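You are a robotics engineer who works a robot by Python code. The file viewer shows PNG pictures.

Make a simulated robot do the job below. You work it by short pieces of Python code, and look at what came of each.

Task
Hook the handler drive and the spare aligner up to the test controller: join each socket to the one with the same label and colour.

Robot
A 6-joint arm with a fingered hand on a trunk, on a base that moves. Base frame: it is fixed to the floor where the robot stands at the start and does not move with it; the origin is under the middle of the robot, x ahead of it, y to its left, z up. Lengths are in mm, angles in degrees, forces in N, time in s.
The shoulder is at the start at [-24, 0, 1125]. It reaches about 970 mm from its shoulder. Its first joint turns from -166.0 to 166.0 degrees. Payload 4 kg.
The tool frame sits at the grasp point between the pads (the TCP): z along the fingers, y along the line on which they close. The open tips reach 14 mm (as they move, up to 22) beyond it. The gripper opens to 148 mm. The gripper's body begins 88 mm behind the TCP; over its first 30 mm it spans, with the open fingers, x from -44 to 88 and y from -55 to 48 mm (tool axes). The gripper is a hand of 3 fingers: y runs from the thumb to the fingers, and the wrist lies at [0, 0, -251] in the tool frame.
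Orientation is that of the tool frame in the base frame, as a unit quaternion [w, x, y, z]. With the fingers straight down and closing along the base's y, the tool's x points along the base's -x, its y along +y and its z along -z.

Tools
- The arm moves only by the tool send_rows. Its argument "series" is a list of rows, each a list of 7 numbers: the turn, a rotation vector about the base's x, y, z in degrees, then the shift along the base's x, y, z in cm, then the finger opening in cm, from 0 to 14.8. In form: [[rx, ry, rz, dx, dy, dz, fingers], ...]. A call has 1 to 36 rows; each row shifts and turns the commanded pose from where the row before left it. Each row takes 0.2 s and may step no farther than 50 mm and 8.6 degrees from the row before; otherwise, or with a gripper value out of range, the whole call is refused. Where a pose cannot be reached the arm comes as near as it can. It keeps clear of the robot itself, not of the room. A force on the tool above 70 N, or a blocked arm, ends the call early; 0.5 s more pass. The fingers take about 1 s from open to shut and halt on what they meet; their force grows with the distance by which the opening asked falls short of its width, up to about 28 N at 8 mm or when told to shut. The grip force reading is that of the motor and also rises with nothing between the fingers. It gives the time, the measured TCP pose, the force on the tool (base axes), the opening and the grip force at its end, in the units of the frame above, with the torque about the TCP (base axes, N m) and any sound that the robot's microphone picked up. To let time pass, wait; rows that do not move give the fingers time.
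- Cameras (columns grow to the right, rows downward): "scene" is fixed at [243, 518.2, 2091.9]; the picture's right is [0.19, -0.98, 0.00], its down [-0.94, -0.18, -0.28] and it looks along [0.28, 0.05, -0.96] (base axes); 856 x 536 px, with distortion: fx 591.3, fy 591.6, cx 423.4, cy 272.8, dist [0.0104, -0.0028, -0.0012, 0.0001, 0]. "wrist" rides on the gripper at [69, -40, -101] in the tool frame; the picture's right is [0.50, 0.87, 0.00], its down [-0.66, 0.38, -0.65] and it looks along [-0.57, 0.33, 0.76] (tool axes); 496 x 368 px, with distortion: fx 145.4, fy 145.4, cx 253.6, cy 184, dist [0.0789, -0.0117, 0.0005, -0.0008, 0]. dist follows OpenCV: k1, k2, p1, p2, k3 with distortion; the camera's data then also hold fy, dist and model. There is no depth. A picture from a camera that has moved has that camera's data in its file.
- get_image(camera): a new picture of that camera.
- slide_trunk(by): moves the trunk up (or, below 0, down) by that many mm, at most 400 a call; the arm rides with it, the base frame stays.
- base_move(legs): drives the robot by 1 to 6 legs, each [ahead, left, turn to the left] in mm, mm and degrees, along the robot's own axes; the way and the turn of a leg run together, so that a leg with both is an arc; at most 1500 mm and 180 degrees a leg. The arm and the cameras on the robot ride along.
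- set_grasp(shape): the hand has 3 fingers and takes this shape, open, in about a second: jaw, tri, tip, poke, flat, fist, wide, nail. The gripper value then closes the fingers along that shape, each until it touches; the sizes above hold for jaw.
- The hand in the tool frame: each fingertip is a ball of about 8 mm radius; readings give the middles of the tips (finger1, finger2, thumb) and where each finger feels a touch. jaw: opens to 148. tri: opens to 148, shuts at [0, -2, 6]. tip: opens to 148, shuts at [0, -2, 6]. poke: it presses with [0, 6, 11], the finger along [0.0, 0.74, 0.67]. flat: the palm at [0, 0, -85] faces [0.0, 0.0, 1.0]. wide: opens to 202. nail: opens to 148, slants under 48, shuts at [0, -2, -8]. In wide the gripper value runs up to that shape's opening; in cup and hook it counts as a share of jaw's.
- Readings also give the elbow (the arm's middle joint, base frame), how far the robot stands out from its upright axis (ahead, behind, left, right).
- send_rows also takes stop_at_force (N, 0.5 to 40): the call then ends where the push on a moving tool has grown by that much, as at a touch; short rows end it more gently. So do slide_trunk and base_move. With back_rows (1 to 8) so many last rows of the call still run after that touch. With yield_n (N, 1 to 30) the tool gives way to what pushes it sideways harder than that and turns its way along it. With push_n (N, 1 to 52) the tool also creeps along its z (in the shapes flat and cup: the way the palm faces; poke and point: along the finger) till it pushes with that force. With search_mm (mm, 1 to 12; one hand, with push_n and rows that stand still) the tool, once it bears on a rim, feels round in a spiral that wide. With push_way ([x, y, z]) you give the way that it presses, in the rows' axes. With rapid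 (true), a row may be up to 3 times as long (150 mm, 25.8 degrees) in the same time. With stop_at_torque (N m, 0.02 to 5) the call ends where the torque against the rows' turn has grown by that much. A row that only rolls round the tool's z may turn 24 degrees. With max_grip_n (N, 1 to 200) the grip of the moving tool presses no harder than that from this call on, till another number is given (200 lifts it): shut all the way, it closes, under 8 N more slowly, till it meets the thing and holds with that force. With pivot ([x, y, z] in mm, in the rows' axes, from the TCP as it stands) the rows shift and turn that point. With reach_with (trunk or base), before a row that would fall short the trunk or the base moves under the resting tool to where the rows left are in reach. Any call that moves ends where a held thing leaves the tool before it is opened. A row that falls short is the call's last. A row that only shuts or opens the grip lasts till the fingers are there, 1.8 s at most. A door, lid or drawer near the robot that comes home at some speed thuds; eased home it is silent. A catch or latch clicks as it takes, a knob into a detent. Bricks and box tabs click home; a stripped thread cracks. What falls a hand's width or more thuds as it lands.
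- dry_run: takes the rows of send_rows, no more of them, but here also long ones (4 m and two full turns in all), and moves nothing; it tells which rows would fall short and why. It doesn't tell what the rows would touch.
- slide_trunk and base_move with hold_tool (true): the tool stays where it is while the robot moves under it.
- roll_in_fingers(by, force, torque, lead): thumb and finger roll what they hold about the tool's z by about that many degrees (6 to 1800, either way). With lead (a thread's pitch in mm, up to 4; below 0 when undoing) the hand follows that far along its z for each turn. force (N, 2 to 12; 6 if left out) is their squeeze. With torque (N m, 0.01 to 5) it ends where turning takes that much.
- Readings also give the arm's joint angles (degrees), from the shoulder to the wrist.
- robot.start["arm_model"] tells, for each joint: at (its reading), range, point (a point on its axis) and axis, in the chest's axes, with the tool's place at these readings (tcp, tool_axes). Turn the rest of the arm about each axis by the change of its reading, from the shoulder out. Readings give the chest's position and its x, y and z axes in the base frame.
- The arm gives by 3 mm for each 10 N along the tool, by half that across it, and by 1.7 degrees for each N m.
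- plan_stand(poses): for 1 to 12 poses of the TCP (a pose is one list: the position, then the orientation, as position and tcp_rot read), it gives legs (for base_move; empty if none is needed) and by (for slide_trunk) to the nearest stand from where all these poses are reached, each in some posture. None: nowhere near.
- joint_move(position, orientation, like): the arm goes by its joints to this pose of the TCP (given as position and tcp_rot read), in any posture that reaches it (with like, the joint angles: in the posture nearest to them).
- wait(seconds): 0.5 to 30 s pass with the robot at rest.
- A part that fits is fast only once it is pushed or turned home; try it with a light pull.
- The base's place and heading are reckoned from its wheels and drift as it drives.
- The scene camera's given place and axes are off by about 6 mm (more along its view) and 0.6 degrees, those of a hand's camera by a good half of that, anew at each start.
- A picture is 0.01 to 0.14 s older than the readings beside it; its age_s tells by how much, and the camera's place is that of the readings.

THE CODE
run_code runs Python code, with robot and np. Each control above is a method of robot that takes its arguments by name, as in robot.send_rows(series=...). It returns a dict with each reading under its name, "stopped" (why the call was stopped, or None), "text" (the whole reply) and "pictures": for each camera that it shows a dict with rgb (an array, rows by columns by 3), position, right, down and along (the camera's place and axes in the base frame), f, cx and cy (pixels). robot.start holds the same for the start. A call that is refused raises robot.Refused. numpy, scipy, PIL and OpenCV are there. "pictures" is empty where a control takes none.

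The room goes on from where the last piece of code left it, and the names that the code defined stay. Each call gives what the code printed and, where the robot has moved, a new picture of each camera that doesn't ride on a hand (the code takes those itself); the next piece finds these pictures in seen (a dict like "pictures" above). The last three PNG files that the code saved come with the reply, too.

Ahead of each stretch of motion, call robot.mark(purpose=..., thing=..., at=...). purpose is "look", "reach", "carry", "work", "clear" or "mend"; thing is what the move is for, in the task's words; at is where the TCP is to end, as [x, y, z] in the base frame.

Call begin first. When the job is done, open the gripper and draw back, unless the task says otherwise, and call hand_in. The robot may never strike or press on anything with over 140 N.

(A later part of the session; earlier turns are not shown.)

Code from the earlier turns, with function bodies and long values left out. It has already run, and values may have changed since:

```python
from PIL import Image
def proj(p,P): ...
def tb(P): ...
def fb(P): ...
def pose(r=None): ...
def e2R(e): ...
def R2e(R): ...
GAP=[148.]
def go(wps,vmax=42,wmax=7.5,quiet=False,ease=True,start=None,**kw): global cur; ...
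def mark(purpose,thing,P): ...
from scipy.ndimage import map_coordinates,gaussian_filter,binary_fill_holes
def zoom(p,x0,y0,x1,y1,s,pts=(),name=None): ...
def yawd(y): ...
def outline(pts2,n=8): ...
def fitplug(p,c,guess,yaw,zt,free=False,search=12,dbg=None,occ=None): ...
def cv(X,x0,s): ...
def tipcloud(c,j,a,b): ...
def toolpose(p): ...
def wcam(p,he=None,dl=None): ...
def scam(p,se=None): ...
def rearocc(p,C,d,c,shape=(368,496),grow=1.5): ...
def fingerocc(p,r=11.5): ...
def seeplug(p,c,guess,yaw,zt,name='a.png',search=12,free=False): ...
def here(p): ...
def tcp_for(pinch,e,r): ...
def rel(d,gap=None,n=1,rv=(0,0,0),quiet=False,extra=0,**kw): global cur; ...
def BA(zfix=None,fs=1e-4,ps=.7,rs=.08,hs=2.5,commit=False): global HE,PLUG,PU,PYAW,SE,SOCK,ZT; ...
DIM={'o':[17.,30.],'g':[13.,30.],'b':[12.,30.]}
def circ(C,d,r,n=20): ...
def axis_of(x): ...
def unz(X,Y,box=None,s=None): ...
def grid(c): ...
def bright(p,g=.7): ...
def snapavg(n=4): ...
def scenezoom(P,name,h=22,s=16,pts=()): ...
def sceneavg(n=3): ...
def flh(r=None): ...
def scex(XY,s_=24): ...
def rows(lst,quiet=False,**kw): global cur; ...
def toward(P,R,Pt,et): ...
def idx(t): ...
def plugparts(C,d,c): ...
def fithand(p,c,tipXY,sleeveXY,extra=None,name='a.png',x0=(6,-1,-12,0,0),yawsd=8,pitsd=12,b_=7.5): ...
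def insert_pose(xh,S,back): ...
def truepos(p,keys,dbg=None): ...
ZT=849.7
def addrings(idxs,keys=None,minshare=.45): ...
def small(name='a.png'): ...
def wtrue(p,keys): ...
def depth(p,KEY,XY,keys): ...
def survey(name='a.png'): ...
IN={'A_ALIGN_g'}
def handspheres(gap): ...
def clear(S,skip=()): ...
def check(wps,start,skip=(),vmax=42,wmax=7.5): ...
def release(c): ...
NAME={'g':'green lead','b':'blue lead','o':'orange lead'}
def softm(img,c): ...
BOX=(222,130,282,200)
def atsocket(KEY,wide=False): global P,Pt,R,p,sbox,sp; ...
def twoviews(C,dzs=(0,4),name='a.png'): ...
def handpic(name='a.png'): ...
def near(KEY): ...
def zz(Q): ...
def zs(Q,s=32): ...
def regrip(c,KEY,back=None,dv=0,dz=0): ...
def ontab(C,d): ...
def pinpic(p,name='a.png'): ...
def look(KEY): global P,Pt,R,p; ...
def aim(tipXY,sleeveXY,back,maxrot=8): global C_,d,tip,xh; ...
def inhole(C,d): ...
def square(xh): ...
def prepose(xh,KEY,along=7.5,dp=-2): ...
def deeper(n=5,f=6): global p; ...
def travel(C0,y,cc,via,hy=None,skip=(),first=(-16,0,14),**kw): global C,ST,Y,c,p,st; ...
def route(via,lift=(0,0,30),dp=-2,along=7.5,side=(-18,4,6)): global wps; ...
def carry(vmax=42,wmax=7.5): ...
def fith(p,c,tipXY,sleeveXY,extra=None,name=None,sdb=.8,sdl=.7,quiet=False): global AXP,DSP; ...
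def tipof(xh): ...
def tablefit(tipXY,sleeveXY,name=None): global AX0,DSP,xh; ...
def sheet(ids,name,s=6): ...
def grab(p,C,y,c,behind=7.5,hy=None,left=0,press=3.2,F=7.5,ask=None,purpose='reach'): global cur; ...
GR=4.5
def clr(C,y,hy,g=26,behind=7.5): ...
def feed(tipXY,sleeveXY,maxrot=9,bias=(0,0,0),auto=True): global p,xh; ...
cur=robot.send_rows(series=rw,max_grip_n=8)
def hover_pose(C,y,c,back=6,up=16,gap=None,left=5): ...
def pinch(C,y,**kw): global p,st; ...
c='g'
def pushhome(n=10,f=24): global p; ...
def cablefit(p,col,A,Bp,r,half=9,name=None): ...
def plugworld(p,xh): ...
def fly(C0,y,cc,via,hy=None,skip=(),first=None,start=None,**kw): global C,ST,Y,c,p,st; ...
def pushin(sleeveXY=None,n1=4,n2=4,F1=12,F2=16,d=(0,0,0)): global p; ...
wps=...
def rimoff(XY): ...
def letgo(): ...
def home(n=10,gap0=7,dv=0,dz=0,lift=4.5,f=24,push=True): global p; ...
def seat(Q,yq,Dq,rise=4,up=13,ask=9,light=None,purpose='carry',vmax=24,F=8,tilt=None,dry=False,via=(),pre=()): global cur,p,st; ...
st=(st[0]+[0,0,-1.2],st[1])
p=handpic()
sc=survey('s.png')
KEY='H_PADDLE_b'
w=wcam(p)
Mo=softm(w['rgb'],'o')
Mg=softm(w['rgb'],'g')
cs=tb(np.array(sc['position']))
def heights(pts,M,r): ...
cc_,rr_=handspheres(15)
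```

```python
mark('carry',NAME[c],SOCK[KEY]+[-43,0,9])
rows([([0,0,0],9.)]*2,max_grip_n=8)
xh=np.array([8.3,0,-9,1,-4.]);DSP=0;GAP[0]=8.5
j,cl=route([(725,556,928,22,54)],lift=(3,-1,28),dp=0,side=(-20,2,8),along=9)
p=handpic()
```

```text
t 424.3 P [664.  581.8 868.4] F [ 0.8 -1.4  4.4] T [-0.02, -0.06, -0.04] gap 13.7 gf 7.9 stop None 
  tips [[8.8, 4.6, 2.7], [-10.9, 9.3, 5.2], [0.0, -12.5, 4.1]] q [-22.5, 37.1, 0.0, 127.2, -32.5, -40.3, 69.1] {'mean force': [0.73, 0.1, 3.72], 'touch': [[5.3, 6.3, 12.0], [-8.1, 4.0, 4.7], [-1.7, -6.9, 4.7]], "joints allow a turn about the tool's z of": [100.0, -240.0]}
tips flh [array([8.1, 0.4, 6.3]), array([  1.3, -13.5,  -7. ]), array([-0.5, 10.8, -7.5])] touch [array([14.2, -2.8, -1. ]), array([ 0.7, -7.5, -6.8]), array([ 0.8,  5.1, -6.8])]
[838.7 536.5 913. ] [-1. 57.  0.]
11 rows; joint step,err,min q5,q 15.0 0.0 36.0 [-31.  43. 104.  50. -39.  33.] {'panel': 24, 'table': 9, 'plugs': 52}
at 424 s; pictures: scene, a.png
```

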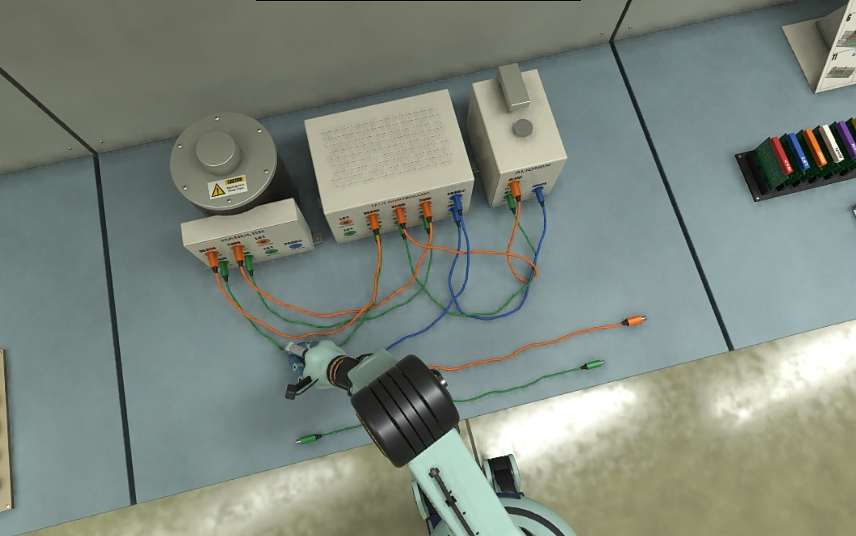

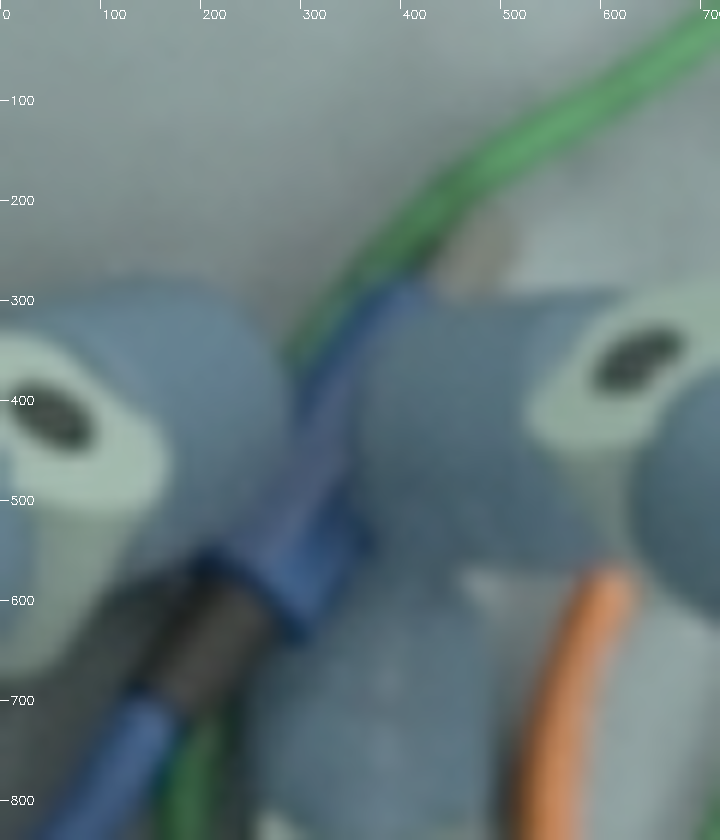

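```python
j,cl=route([(722,556,930,22,54)],lift=(0,-1,30),dp=0,side=(-20,2,8),along=9)
go(wps,40,8.0,start=st,max_grip_n=8.5);flh();look(KEY)
```

```text
[838.7 536.5 913. ] [-1. 57.  0.]
11 rows; joint step,err,min q5,q 15.0 0.0 36.0 [-31.  43. 104.  50. -39.  33.] {'panel': 24, 'table': 9, 'plugs': 52}
t 427.1 P [837.2 536.5 914.2] F [-0.2  0.9 -0.8] T [0.04, 0.01, -0.02] gap 11.3 gf 5.9 stop None 
  tips [[7.1, 4.3, 2.8], [-10.9, 9.6, 5.6], [0.6, -13.0, 6.1]] q [-30.8, 42.4, 0.0, 104.5, 49.3, -38.9, 33.3] {'touch': [[1.3, 3.4, 8.0], [-8.0, 4.0, 5.6], [-2.1, -7.7, 5.7]], "joints allow a turn about the tool's z of": [140.0, -200.0]}
tips flh [array([ 7.2, -0.2,  4.9]), array([  1.7, -13.8,  -7.1]), array([ 1.3, 11.6, -8.4])] touch [array([ 8.1, -2.3, -2.6]), array([ 1.5, -7.5, -7.3]), array([ 1.1,  5.6, -8. ])]
true [836.5 535.5 914.2] [-0.2 -0.4 -0.1] ['H_PADDLE_b', 'H_LIFT_g'] [ 0.3 -0.1 -0.2  0.1]
at 427 s; pictures: scene, a.png
```

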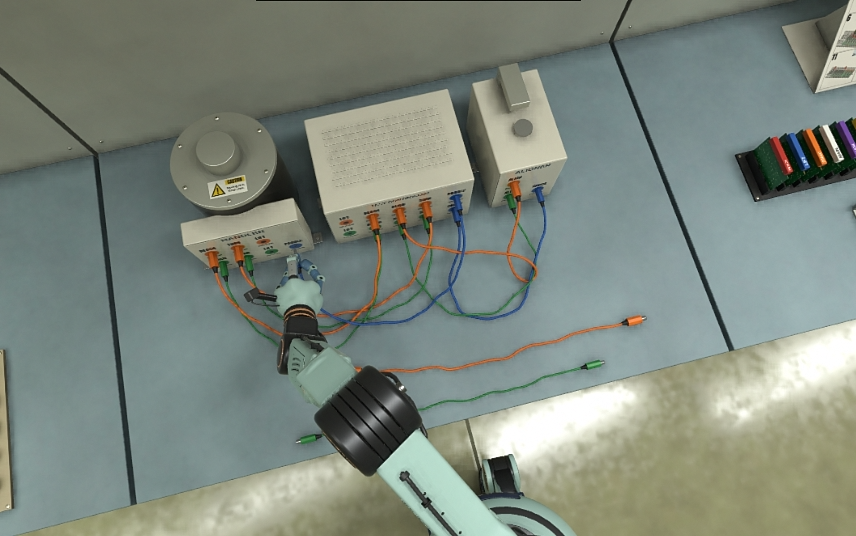

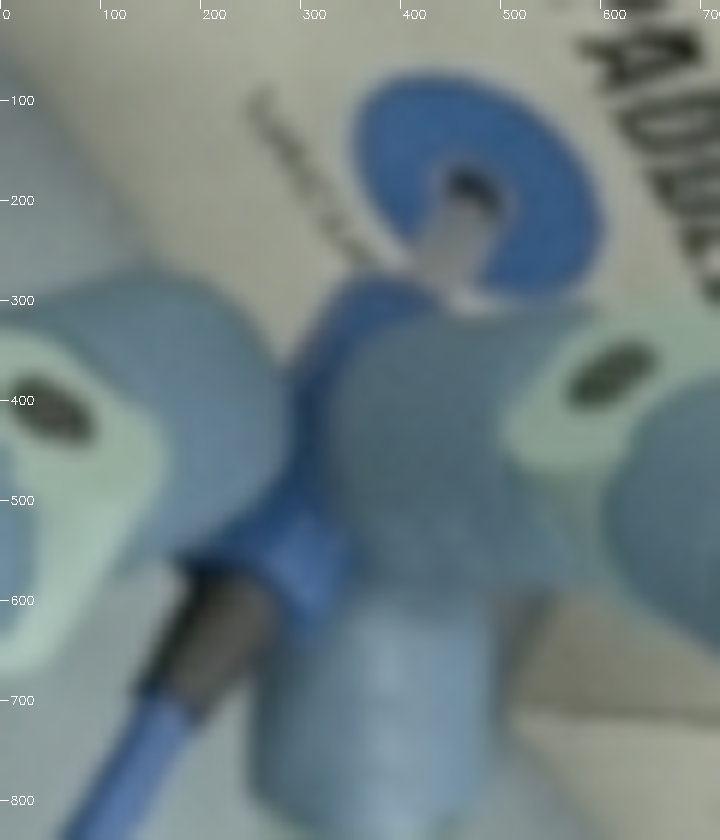

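```python
AX0=np.array([-1.1,-8.6]);feed((470,208),(168,705))
```

```text
centre [ 8.9 -0.2 -9.2] yaw,pitch [ 4.4 -3. ] dSP 0.0 nose [ 36.5   1.9 -10.7] axis at pinch [-0.9 -8.7] from rear 6.4 res [ 0.1  0.   0.1  0.   0.3 -0.2  0.4 -0.2  0. ]
tip-S [-7.5  4.3  7.3] dir [1.0, 0.06, 0.02] move [ 5.6 -3.2 -5.5] [ 0.  0. -0.]
t 428.2 P [844.9 534.3 905.4] F [-2.1 -0.5  0.2] T [-0.0, 0.01, -0.01] gap 11.7 gf 6.4 stop None 
  tips [[7.1, 4.3, 2.8], [-10.9, 9.6, 5.6], [0.6, -13.0, 6.1]] q [-29.9, 43.9, 0.0, 102.9, 48.1, -38.6, 33.8] {'touch': [[3.6, 4.1, 10.3], [-7.5, 3.7, 4.1], [-2.3, -8.3, 5.8]], "joints allow a turn about the tool's z of": [140.0, -200.0]}
tips flh [array([ 7.2, -0.2,  4.9]), array([  1.7, -13.8,  -7.1]), array([ 1.3, 11.6, -8.4])] touch [array([11.3, -1.8, -2.1]), array([ 0.5, -7. , -6.2]), array([ 0.9,  6. , -8.4])]
at 428 s; pictures: scene, a.png
```

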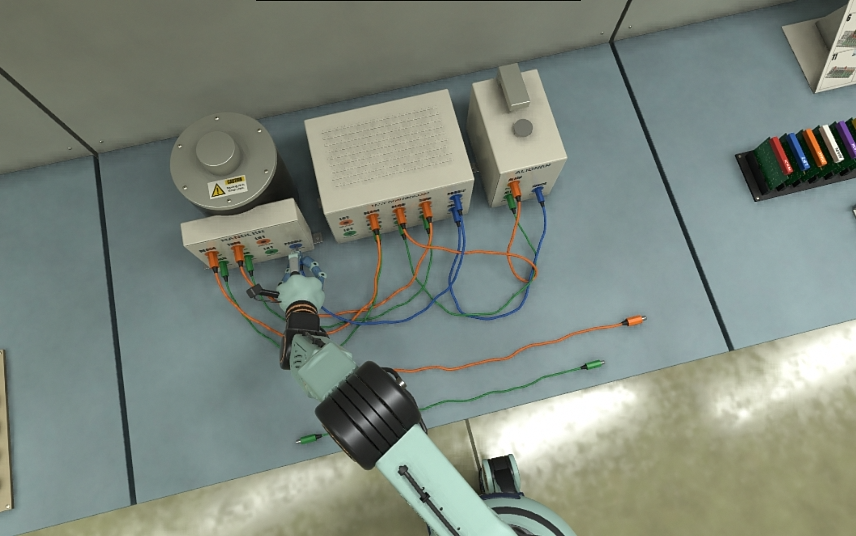

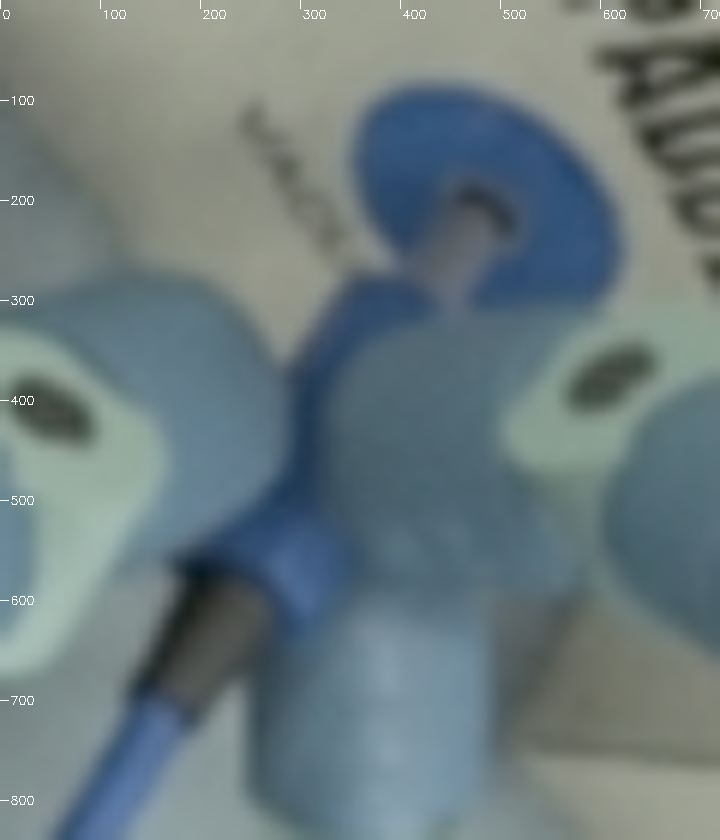

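```python
print(rimoff((472,214)),rimoff((468,218)),depth(p,KEY,(165,705),[KEY,'H_LIFT_g']))
print(truepos(p,[KEY,'H_LIFT_g']))
p2=snapavg();Image.fromarray(zoom(bright(p2,.65),BOX[0]+25,BOX[1],BOX[0]+58,BOX[1]+33,24)).save('b.png')
```

```text
[-1.6  1.   0.2] [-1.6  0.7 -0.5] (np.float64(14.5), array([-0.5,  0.3]))
(array([845. , 532.2, 906.2]), array([ 0. , -1.5,  0.3]), ['H_PADDLE_b', 'H_LIFT_g'], array([0. , 0. , 0.1, 0. ]))
at 428 s; pictures: b.png
```

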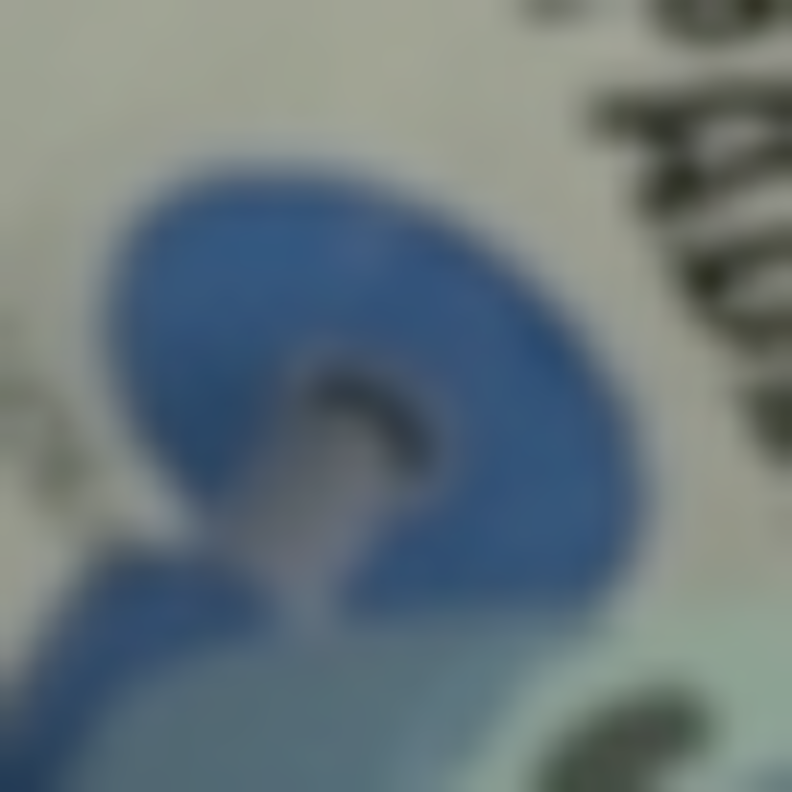

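```python
g=GAP[0];rows([([-2.6,-.2,.6],g),([0,-.3,1.1],g),([2.2,0,0],g),([2,0,0],g)]);p=handpic()
```

```text
t 429.2 P [846.7 532.5 907.9] F [ 0.4  0.1 -0.7] T [0.02, 0.05, 0.0] gap 12.6 gf 6.2 stop None 
  tips [[7.1, 4.3, 2.8], [-9.5, 8.5, 4.6], [0.6, -13.0, 6.1]] q [-29.8, 43.8, 0.0, 102.8, 48.2, -38.3, 33.6] {'touch': [[2.8, 3.6, 10.1], [-8.6, 3.7, 4.8], [-1.9, -8.3, 5.7]], "joints allow a turn about the tool's z of": [140.0, -200.0]}
tips flh [array([ 7.2, -0.2,  4.9]), array([  1.3, -12.1,  -5.9]), array([ 1.3, 11.6, -8.4])] touch [array([10.6, -1.7, -2.7]), array([ 0.5, -7.5, -7.4]), array([ 1.1,  6.2, -8.1])]
at 429 s; pictures: scene, a.png
```

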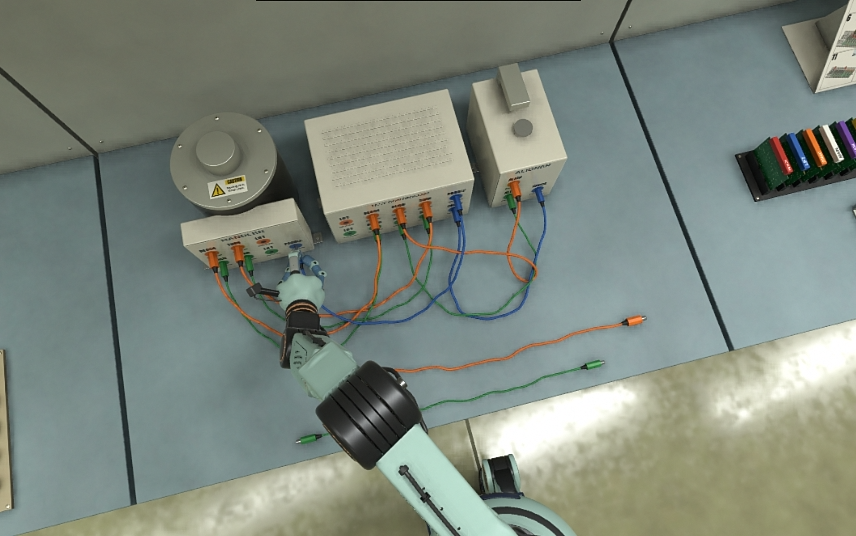

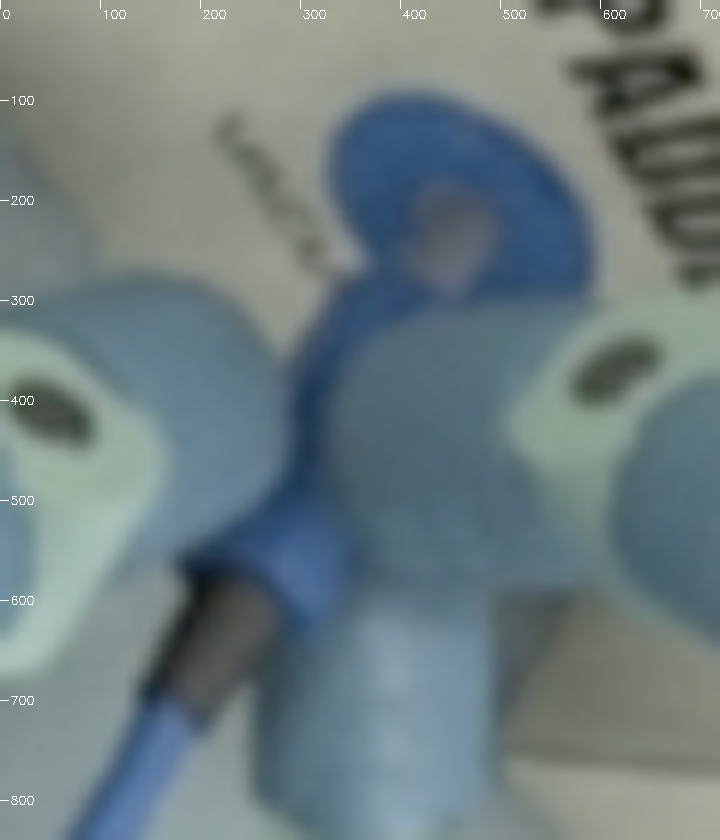

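```python
mark('work',NAME[c],SOCK[KEY]+[-22,0,8])
pushin((172,710),n1=4,n2=5)
```

```text
depth (np.float64(12.8), array([-2.1,  1.5]))
t 430.5 P [852.7 533.4 908.8] F [-7.   0.4  2.4] T [0.04, -0.05, 0.01] gap 12.7 gf 11.6 stop None 
  tips [[6.2, 3.9, 2.2], [-10.6, 9.4, 4.3], [0.1, -11.9, 5.2]] q [-29.4, 44.2, 0.0, 101.4, 48.5, -37.4, 32.7] {'touch': [[1.9, 3.2, 10.5], [-8.1, 3.6, 4.6], [-1.8, -7.9, 4.3]], "joints allow a turn about the tool's z of": [140.0, -200.0]}
tips flh [array([ 6.2, -0.3,  4.5]), array([  0.7, -13.4,  -6.2]), array([ 0.6, 10.4, -7.8])] touch [array([10.3, -1.8, -3.7]), array([ 0.5, -7.2, -6.9]), array([ 0.1,  5.9, -7. ])]
t 432.0 P [862.  534.1 910.3] F [-10.1   3.8   9.6] T [0.03, 0.05, -0.05] gap 13.0 gf 16.2 stop None 
  tips [[0.6, 1.8, -0.9], [-6.4, 9.2, 4.3], [0.5, -10.3, 4.3]] q [-28.9, 44.7, 0.0, 99.7, 49.2, -36.5, 31.5] {'touch': [None, [-6.6, 4.7, 8.5], [-2.8, -6.5, 5.2]], "joints allow a turn about the tool's z of": [140.0, -200.0]}
tips flh [array([ 0.1, -1.3,  1.7]), array([  2.9, -11.2,  -3.3]), array([ 0.6,  9.2, -6.4])] touch [None, array([ 4.8, -7.4, -7.8]), array([ 0.7,  4.2, -7.7])]
NO SNAP H_PADDLE_b 15
at 432 s; pictures: scene, b.png, a.png
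```

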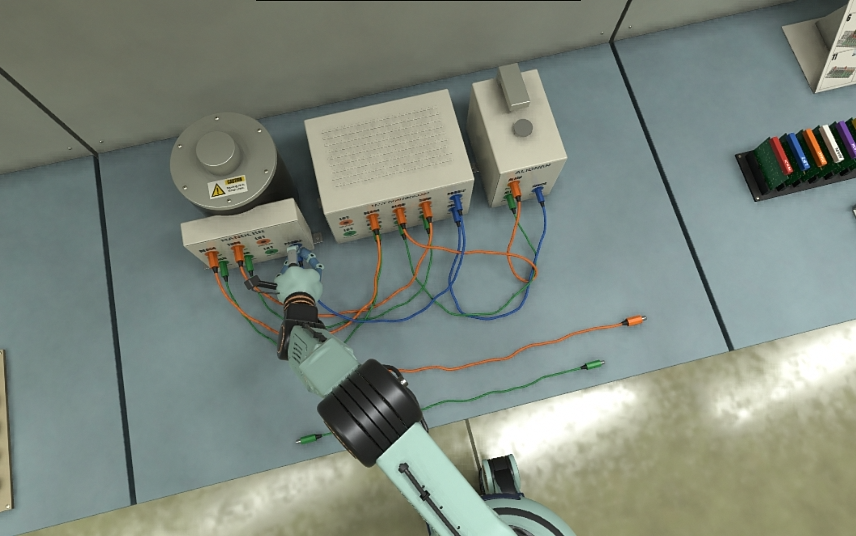

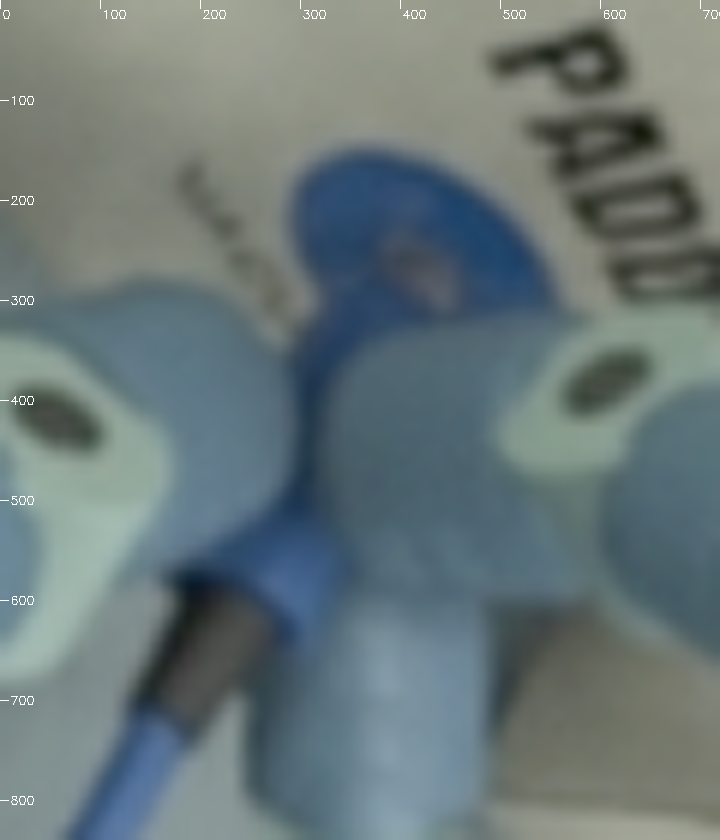

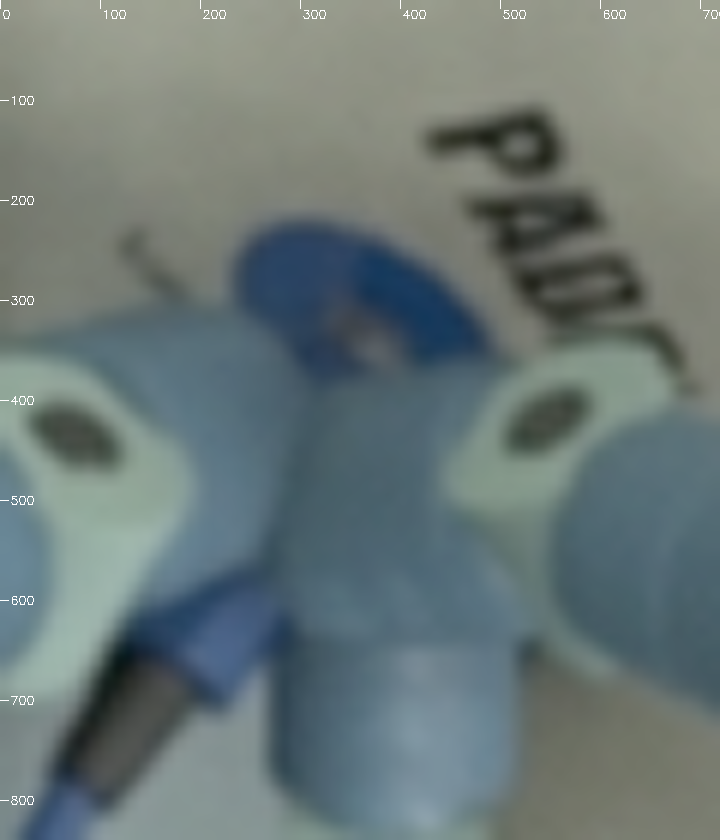

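```python
print(depth(p,KEY,(76,790),[KEY,'H_LIFT_g']))
home(gap0=6,lift=3.6,push=False)
```

```text
(np.float64(6.6), array([-0.5,  0.3]))
regrip [-17.4   2.7  -7. ] [-0.5 -4.   0.9] [-0.2 -1.5  0. ]
t 436.0 P [839.2 536.7 902.2] F [-3.4  0.7 -1.5] T [-0.04, 0.03, -0.02] gap 5.6 gf 10.4 stop None 
  tips [[14.7, 8.0, 6.1], [-9.1, 3.4, 5.0], [0.4, -6.7, 5.9]] q [-30.5, 45.2, 0.0, 105.1, 43.1, -44.4, 38.6] {'touch': [[9.6, 5.2, 8.1], [-4.2, 1.8, 4.3], [-0.2, -0.9, 4.6]], "joints allow a turn about the tool's z of": [130.0, -210.0]}
tips flh [array([14.9,  0.4,  9.7]), array([ 0.3, -7.5, -7.9]), array([ 2.9,  6. , -5.9])] touch [array([13. ,  0.3,  3.8]), array([ 1.8, -3.7, -4.8]), array([ 3.3,  0.7, -3.3])]
at 436 s; pictures: scene, b.png
```

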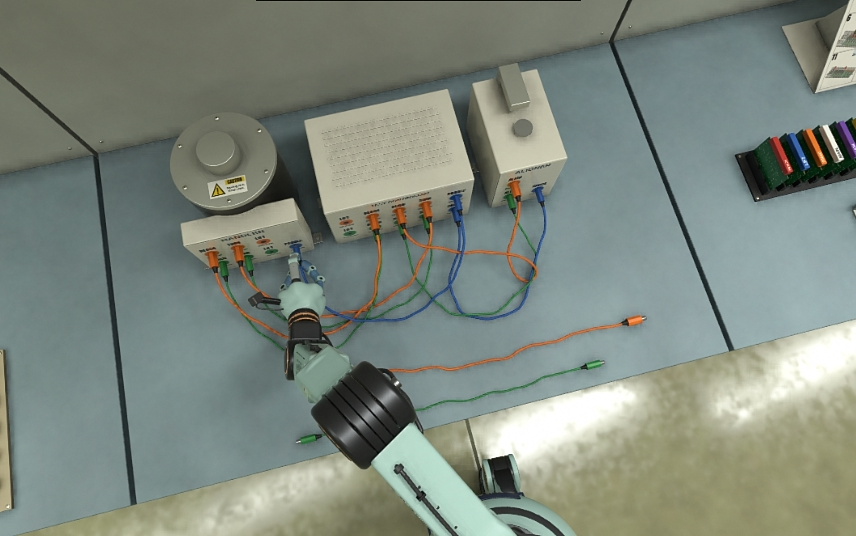

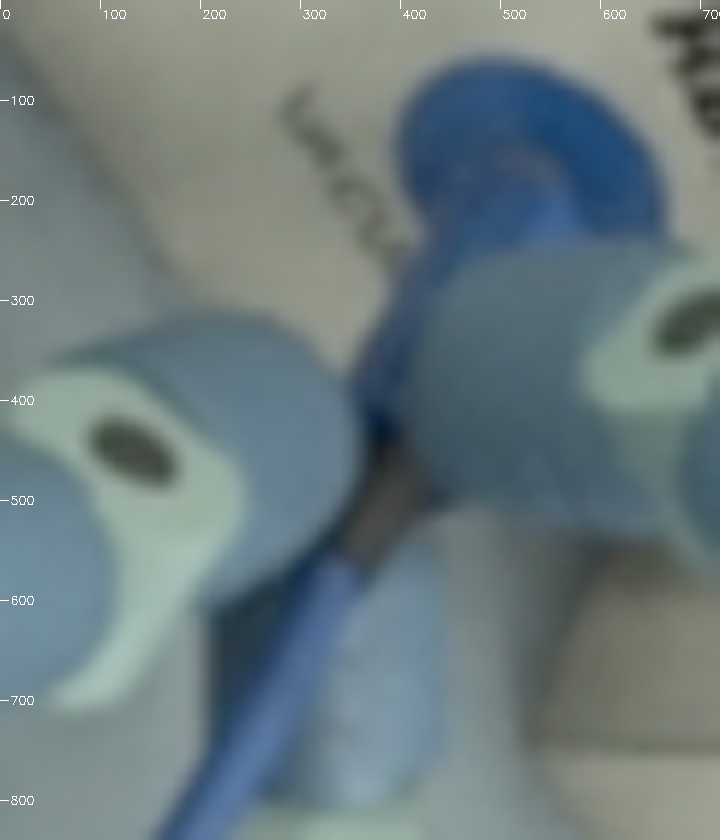

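```python
pushhome(8,22)
```

```text
t 438.2 P [842.  536.8 903.7] F [-7.4  0.9  1.1] T [0.02, -0.09, 0.04] gap 5.6 gf 12.8 stop stopped in row 8: the force on the tool changed by as much as was asked; the commanded pose now lies on the row's line, as far along as the tool got 
  tips [[11.3, 8.6, 4.2], [-10.5, -1.5, 4.7], [-0.1, -6.0, 4.5]] q [-30.4, 45.4, 0.0, 104.2, 43.2, -44.0, 38.2] {'touch': [[8.5, 5.6, 9.5], [-5.2, 1.7, 4.5], [-0.4, -1.8, 5.2]], "joints allow a turn about the tool's z of": [130.0, -210.0], 'stopped in row 8': "the force on the tool changed by as much as was asked; the commanded pose now lies on the row's line, as far along as the tool got"}
tips flh [array([11.8, -1.8,  8.7]), array([ -2.2,  -4. , -10.7]), array([ 1.7,  5.1, -5.2])] touch [array([13.7, -0.6,  2.4]), array([ 1.4, -4.1, -5.6]), array([ 3.4,  1.4, -4.1])]
NO SNAP H_PADDLE_b 15
at 438 s; pictures: scene, a.png
```

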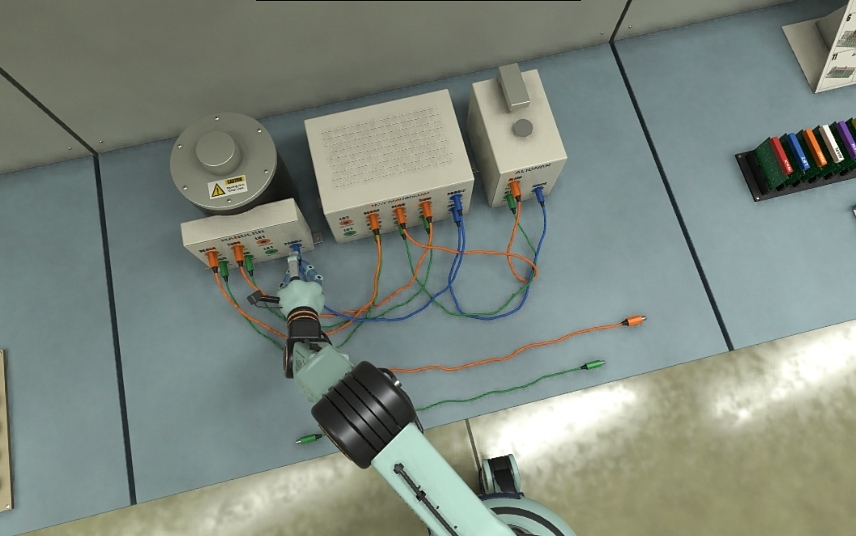

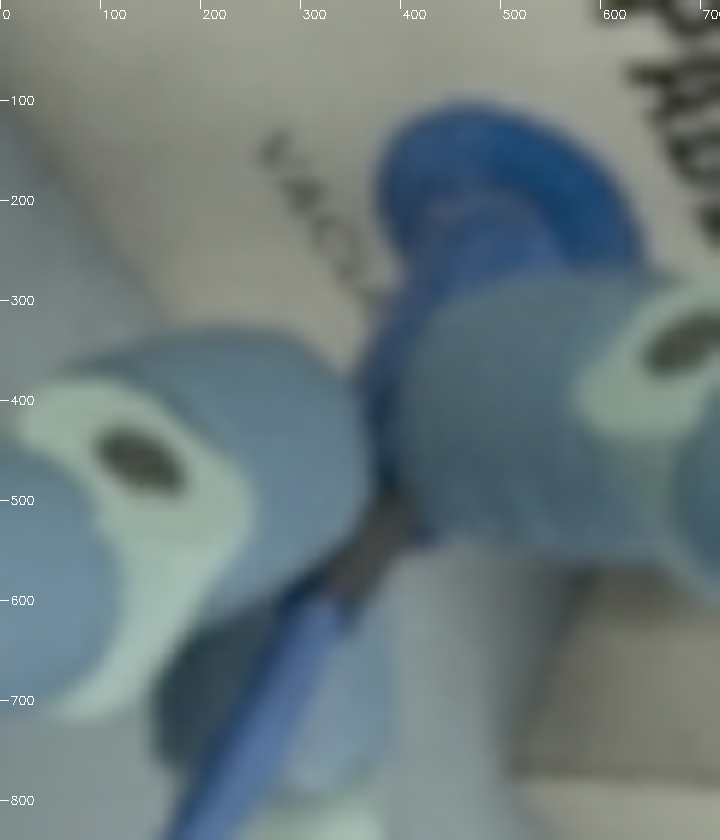

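```python
print(depth(p,KEY,(333,603),[KEY,'H_LIFT_g']))
print(truepos(p,[KEY,'H_LIFT_g']),SOCK[KEY],R2e(pose()[1]))
p2=snapavg();Image.fromarray(zoom(bright(p2,.6),BOX[0]+15,BOX[1]+3,BOX[0]+60,BOX[1]+58,16)).save('b.png')
print(cur['text'][-900:])
```

```text
(np.float64(2.1), array([-2.7,  2.1]))
(array([842.2, 535.5, 904.4]), array([ 0.4, -0.9,  0.7]), ['H_PADDLE_b', 'H_LIFT_g'], array([ 0.1, -0.1,  0. ,  0. ])) [883.  532.4 898.6] [ 0.  61.1  0.1]
time: 438.2
position: [537.7, 841.4, 903.7]
tcp_rot: [0.022, 0.764, 0.397, 0.508]
contact_force: [-7.1, -2.3, 1.1]
torque: [0.06, -0.07, 0.04]
finger_gap: 5.6
grasp_force: 12.8
shape: jaw
fingertips: [[11.3, 8.6, 4.2], [-10.5, -1.5, 4.7], [-0.1, -6.0, 4.5]]
touch: [[8.5, 5.6, 9.5], [-5.2, 1.7, 4.5], [-0.4, -1.8, 5.2]]
joint angles: [-30.4, 45.4, 0.0, 104.2, 43.2, -44.0, 38.2]
elbow: [255.4, 593.6, 1325.8]
joints allow a turn about the tool's z of: [130.0, -210.0]
trunk travel left (down, up): [-275.0, 42.0]
robot x, y, heading: [88.3, 352.6, 25.4]
stands out: [636.0, 278.0, 394.0, 260.0]
chest position: [37.9, 327.7, 1129.2]
chest axes: [[0.8971, 0.4218, -0.1313], [-0.4255, 0.905, -0.0001], [0.1188, 0.056, 0.9913]]
stopped in row 8: the force on the tool changed by as much as was asked; the commanded pose now lies on the row's line, as far along as the tool got
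at 438 s; pictures: b.png
```

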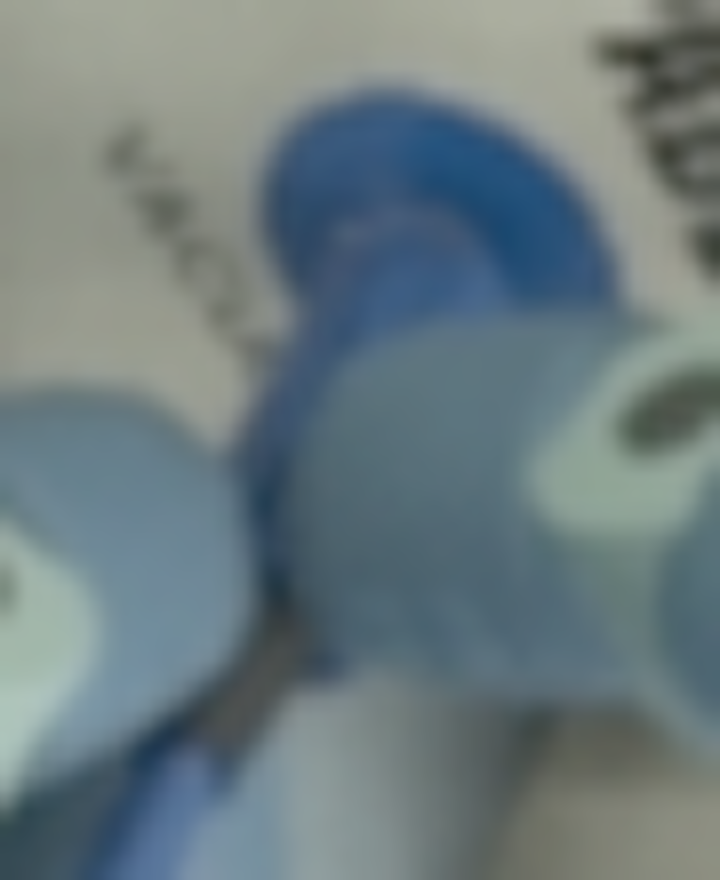

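```python
wt=wtrue(p2,[KEY,'H_LIFT_g']);S=SOCK[KEY];ims=[]
th=np.linspace(0,2*np.pi,40)
for gp in (0,3,6):
    ring=lambda u,r:proj(wt,fb(np.c_[np.full(40,u),S[1]+r*np.cos(th),S[2]+r*np.sin(th)]))
    pts=np.vstack([ring(S[0]-gp,6),ring(S[0]-gp-30,6),ring(S[0]-gp-41,2.7)])
    ims.append(zoom(bright(p2,.6),BOX[0]+18,BOX[1]+5,BOX[0]+58,BOX[1]+58,12,pts))
Image.fromarray(np.hstack(ims)).save('b.png')
```

```text
at 438 s; pictures: b.png
```

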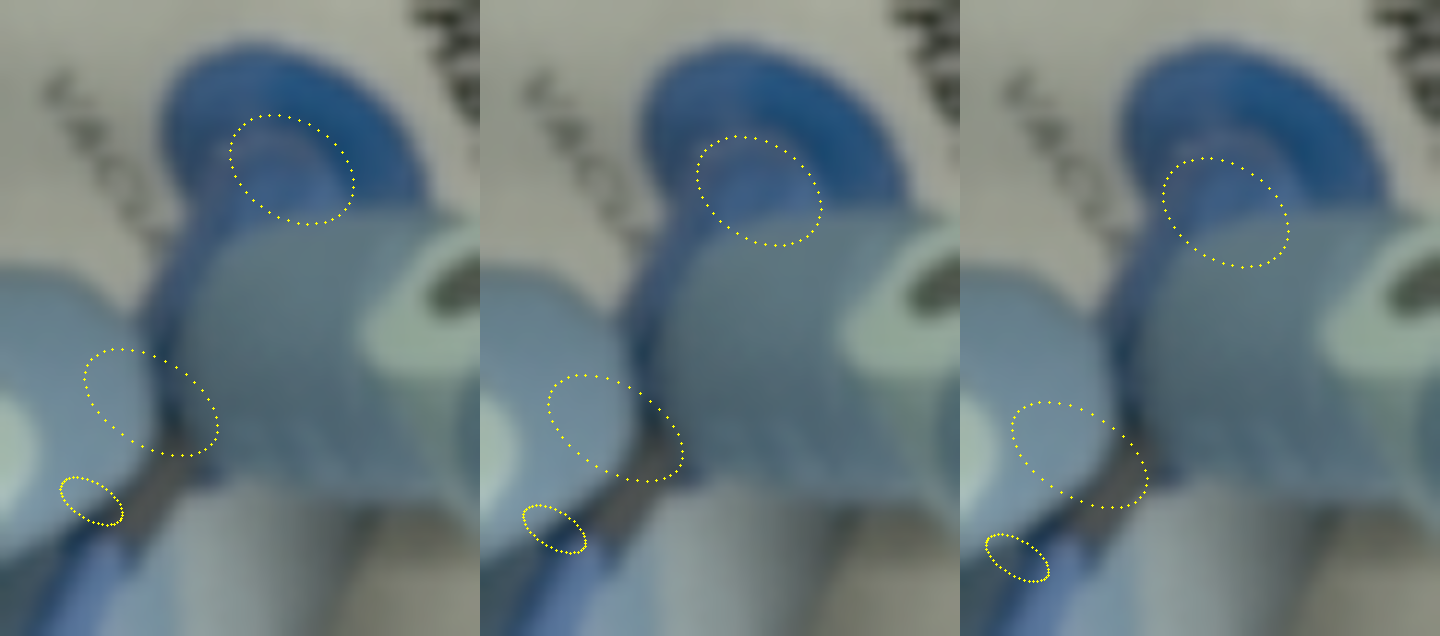

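```python
rows([([-.8,.8,-1.4],0),([0,.8,-1.3],0)]);p=handpic()
def overlay(gaps=(0,3),name='b.png',ks=None):
    p2=snapavg();wt=wtrue(p2,ks or sorted(near(KEY),key=lambda k:np.linalg.norm(SOCK[k]-SOCK[KEY]))[:2]);S=SOCK[KEY];ims=[];th=np.linspace(0,2*np.pi,40);r=DIM[c][0]/2
    for gp in gaps:
        ring=lambda u,r:proj(wt,fb(np.c_[np.full(40,u),S[1]+r*np.cos(th),S[2]+r*np.sin(th)]))
        pts=np.vstack([ring(S[0]-gp,r),ring(S[0]-gp-30,r),ring(S[0]-gp-41,2.7)])
        ims.append(zoom(bright(p2,.6),BOX[0]+8,BOX[1]+5,BOX[0]+58,BOX[1]+65,12,pts))
    Image.fromarray(np.hstack(ims)).save(name)
overlay()
```

```text
t 439.0 P [841.9 536.1 903.9] F [-7.5  0.6  4.4] T [0.01, -0.21, 0.02] gap 5.3 gf 12.3 stop None 
  tips [[12.2, 8.0, 5.0], [-10.0, -0.1, 5.7], [-0.1, -6.0, 4.5]] q [-30.4, 45.7, 0.0, 104.3, 42.9, -44.5, 38.7] {'touch': [[9.1, 7.3, 11.2], [-4.9, 1.5, 3.7], [-0.1, -2.3, 6.6]], "joints allow a turn about the tool's z of": [130.0, -210.0]}
tips flh [array([12.8, -0.8,  8.6]), array([ -0.7,  -4.9, -10.4]), array([ 1.7,  5.1, -5.2])] touch [array([15.9, -1.8,  2.5]), array([ 0.9, -3.7, -5. ]), array([ 4.5,  1.9, -5. ])]
at 439 s; pictures: scene, a.png, b.png
```

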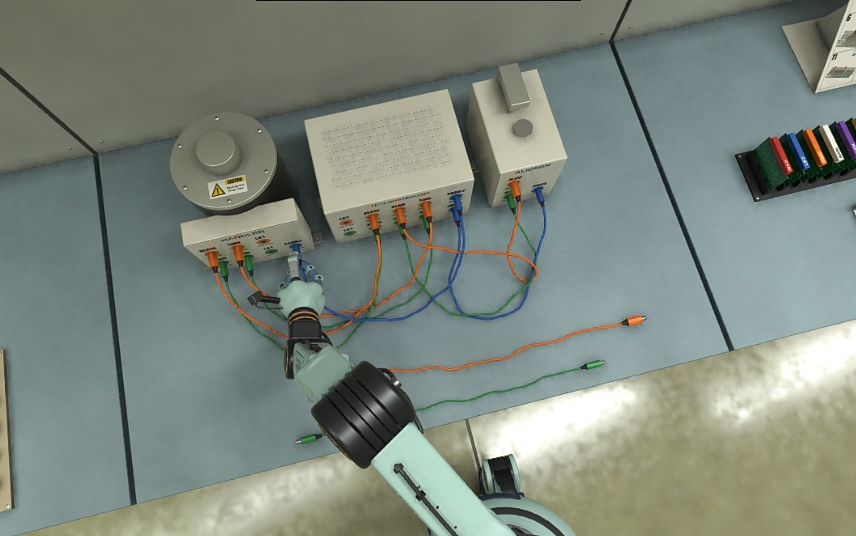

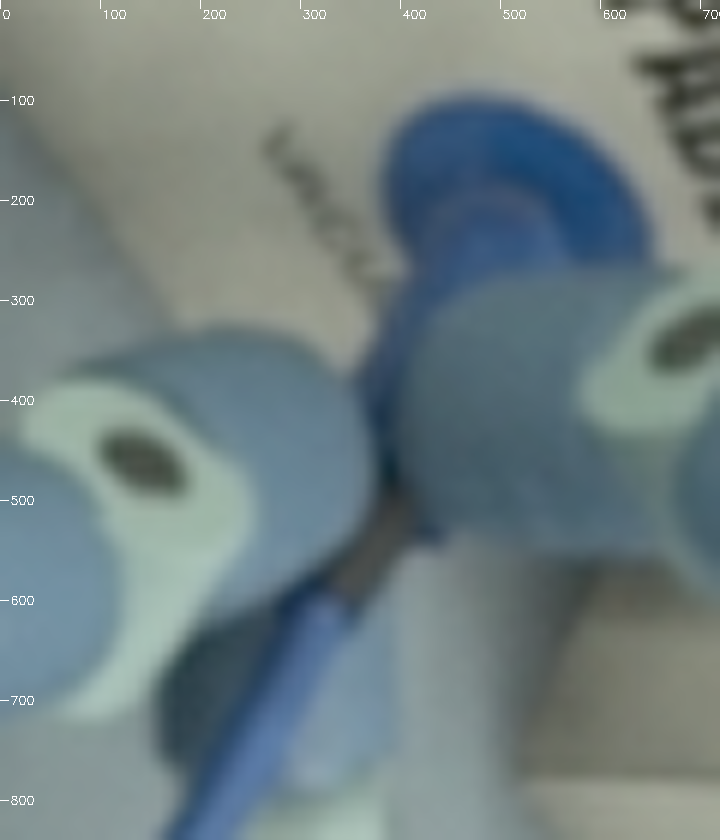

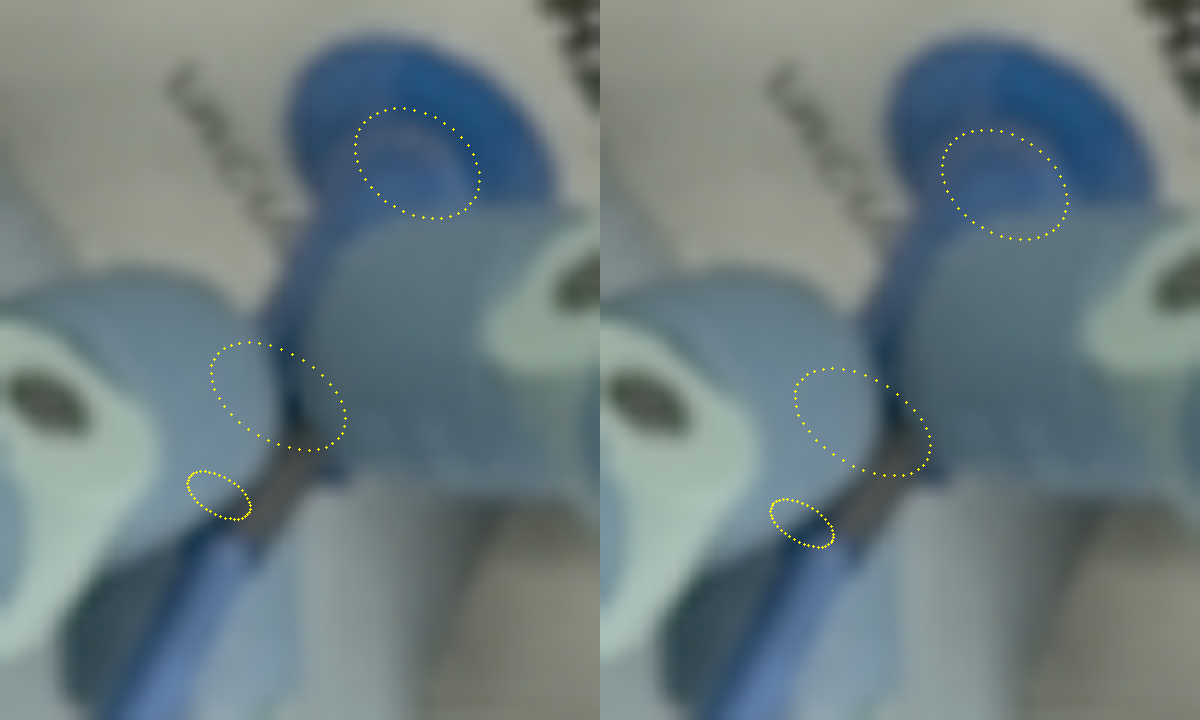

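```python
def pinmom():
    F=tb(cur['contact_force']);T=tb(cur['torque']);r=(pose()[0]-(SOCK[KEY]+[5,0,0]))/1000;return (T+np.cross(r,F)).round(3)
print(pinmom())
rows([([.5,.3,-1.5],0),([1.5,.3,-1],0),([1.5,0,-.5],0),([1.5,0,-.3],0)]);print(pinmom());p=handpic();overlay()
if cur.get('heard')=='snap': IN.add(KEY)
```

```text
[ 0. -0.  0.]
t 440.2 P [845.6 538.4 901.3] F [-9.   1.   6.5] T [0.0, -0.25, 0.06] gap 6.1 gf 12.6 stop None 
  tips [[12.0, 9.1, 3.7], [-9.7, 0.3, 5.0], [-0.3, -4.8, 3.7]] q [-30.3, 46.3, 0.0, 103.3, 42.9, -44.5, 38.4] {'touch': [[8.3, 7.6, 12.0], [-4.0, 0.7, 4.4], [-0.3, -1.1, 5.6]], "joints allow a turn about the tool's z of": [130.0, -210.0], 'heard': 'snap'}
tips flh [array([11.9, -1.9,  9.7]), array([-1. , -5.1, -9.6]), array([ 1.4,  4. , -4.4])] touch [array([16.2, -2.4,  1.6]), array([ 1.6, -2.6, -5.1]), array([ 4. ,  0.8, -4. ])]
[ 0.  -0.   0.1]
at 440 s; pictures: scene, a.png, b.png
```

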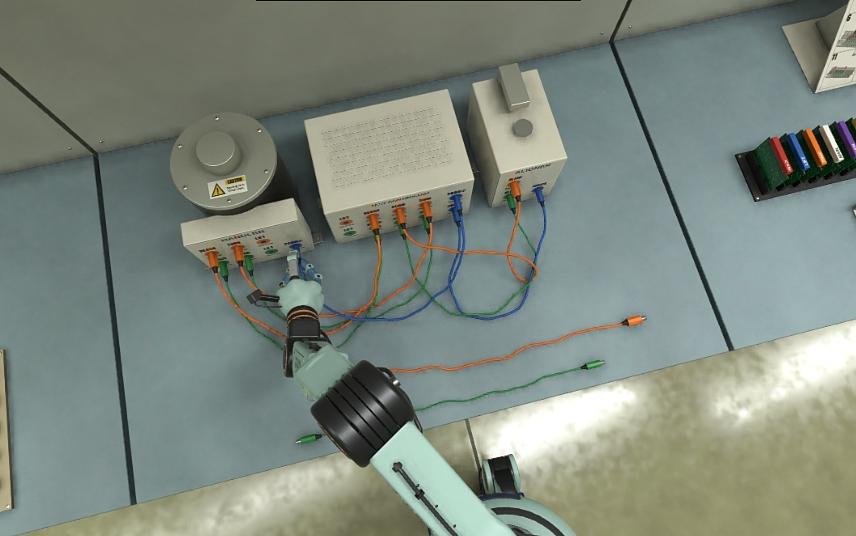

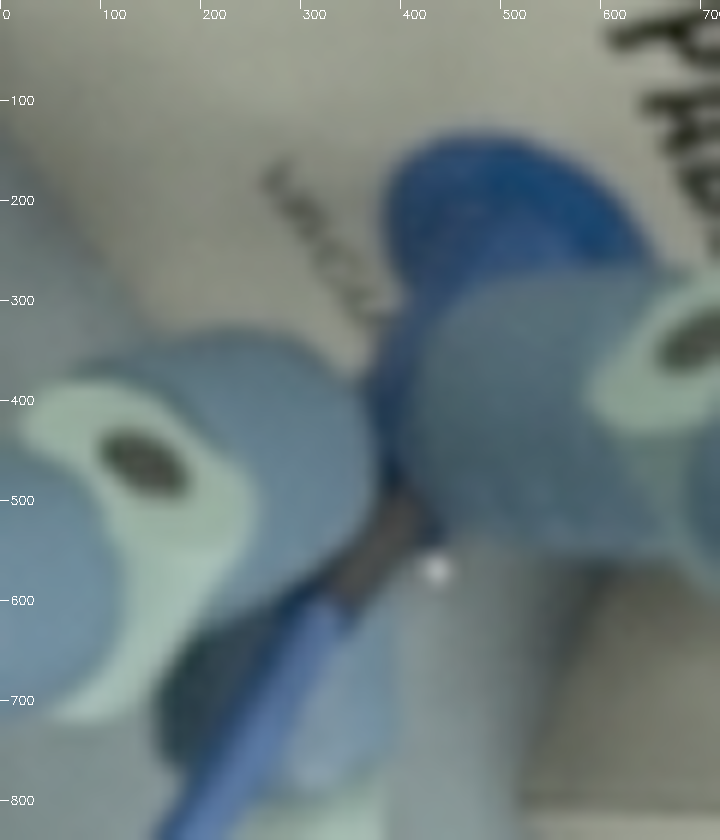

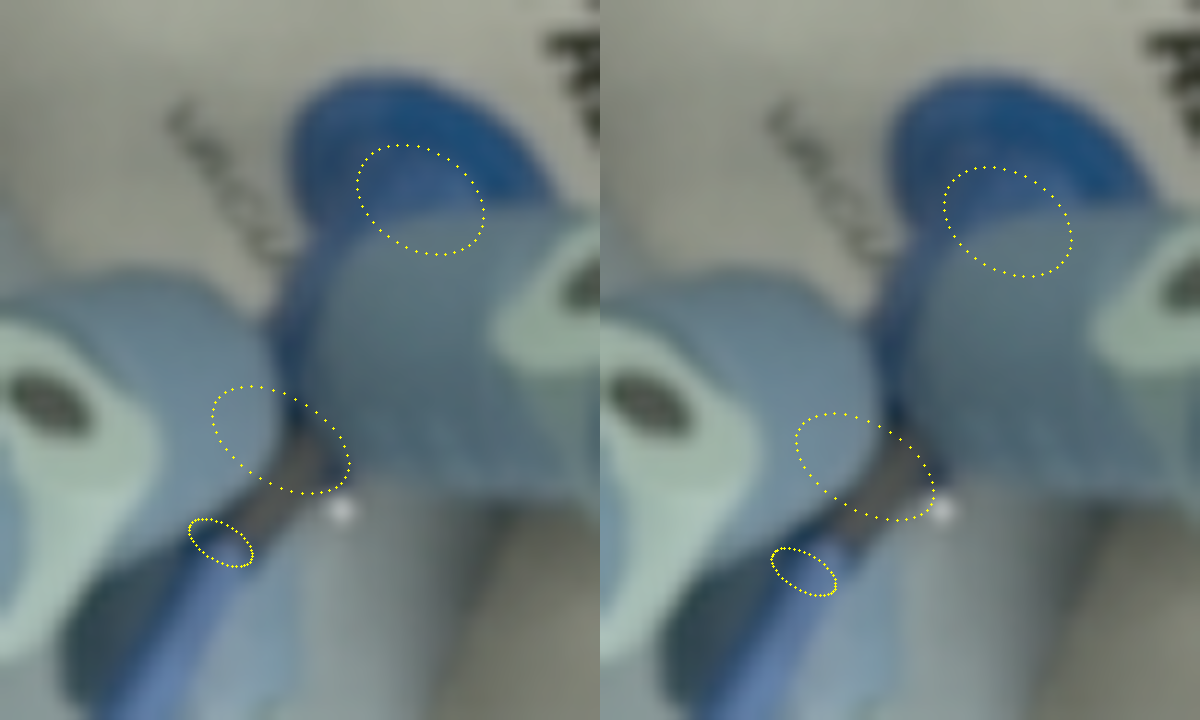

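```python
print(len(IN));sc=survey('s.png')
C0,y0,_,rms=fitplug(sc,'g',(493,586),90,ZT);print(C0,y0,rms)
C8,y8,_,rms=fitplug(sc,'o',(611,470),72,ZT);print(C8,y8,rms)
```

```text
16
[492.5 587.5 856.2] 90.55163048393582 0.10553947719153312
[599.1 458.3 858.2] 71.96677496934896 0.559044241714803
at 440 s; pictures: s.png
```

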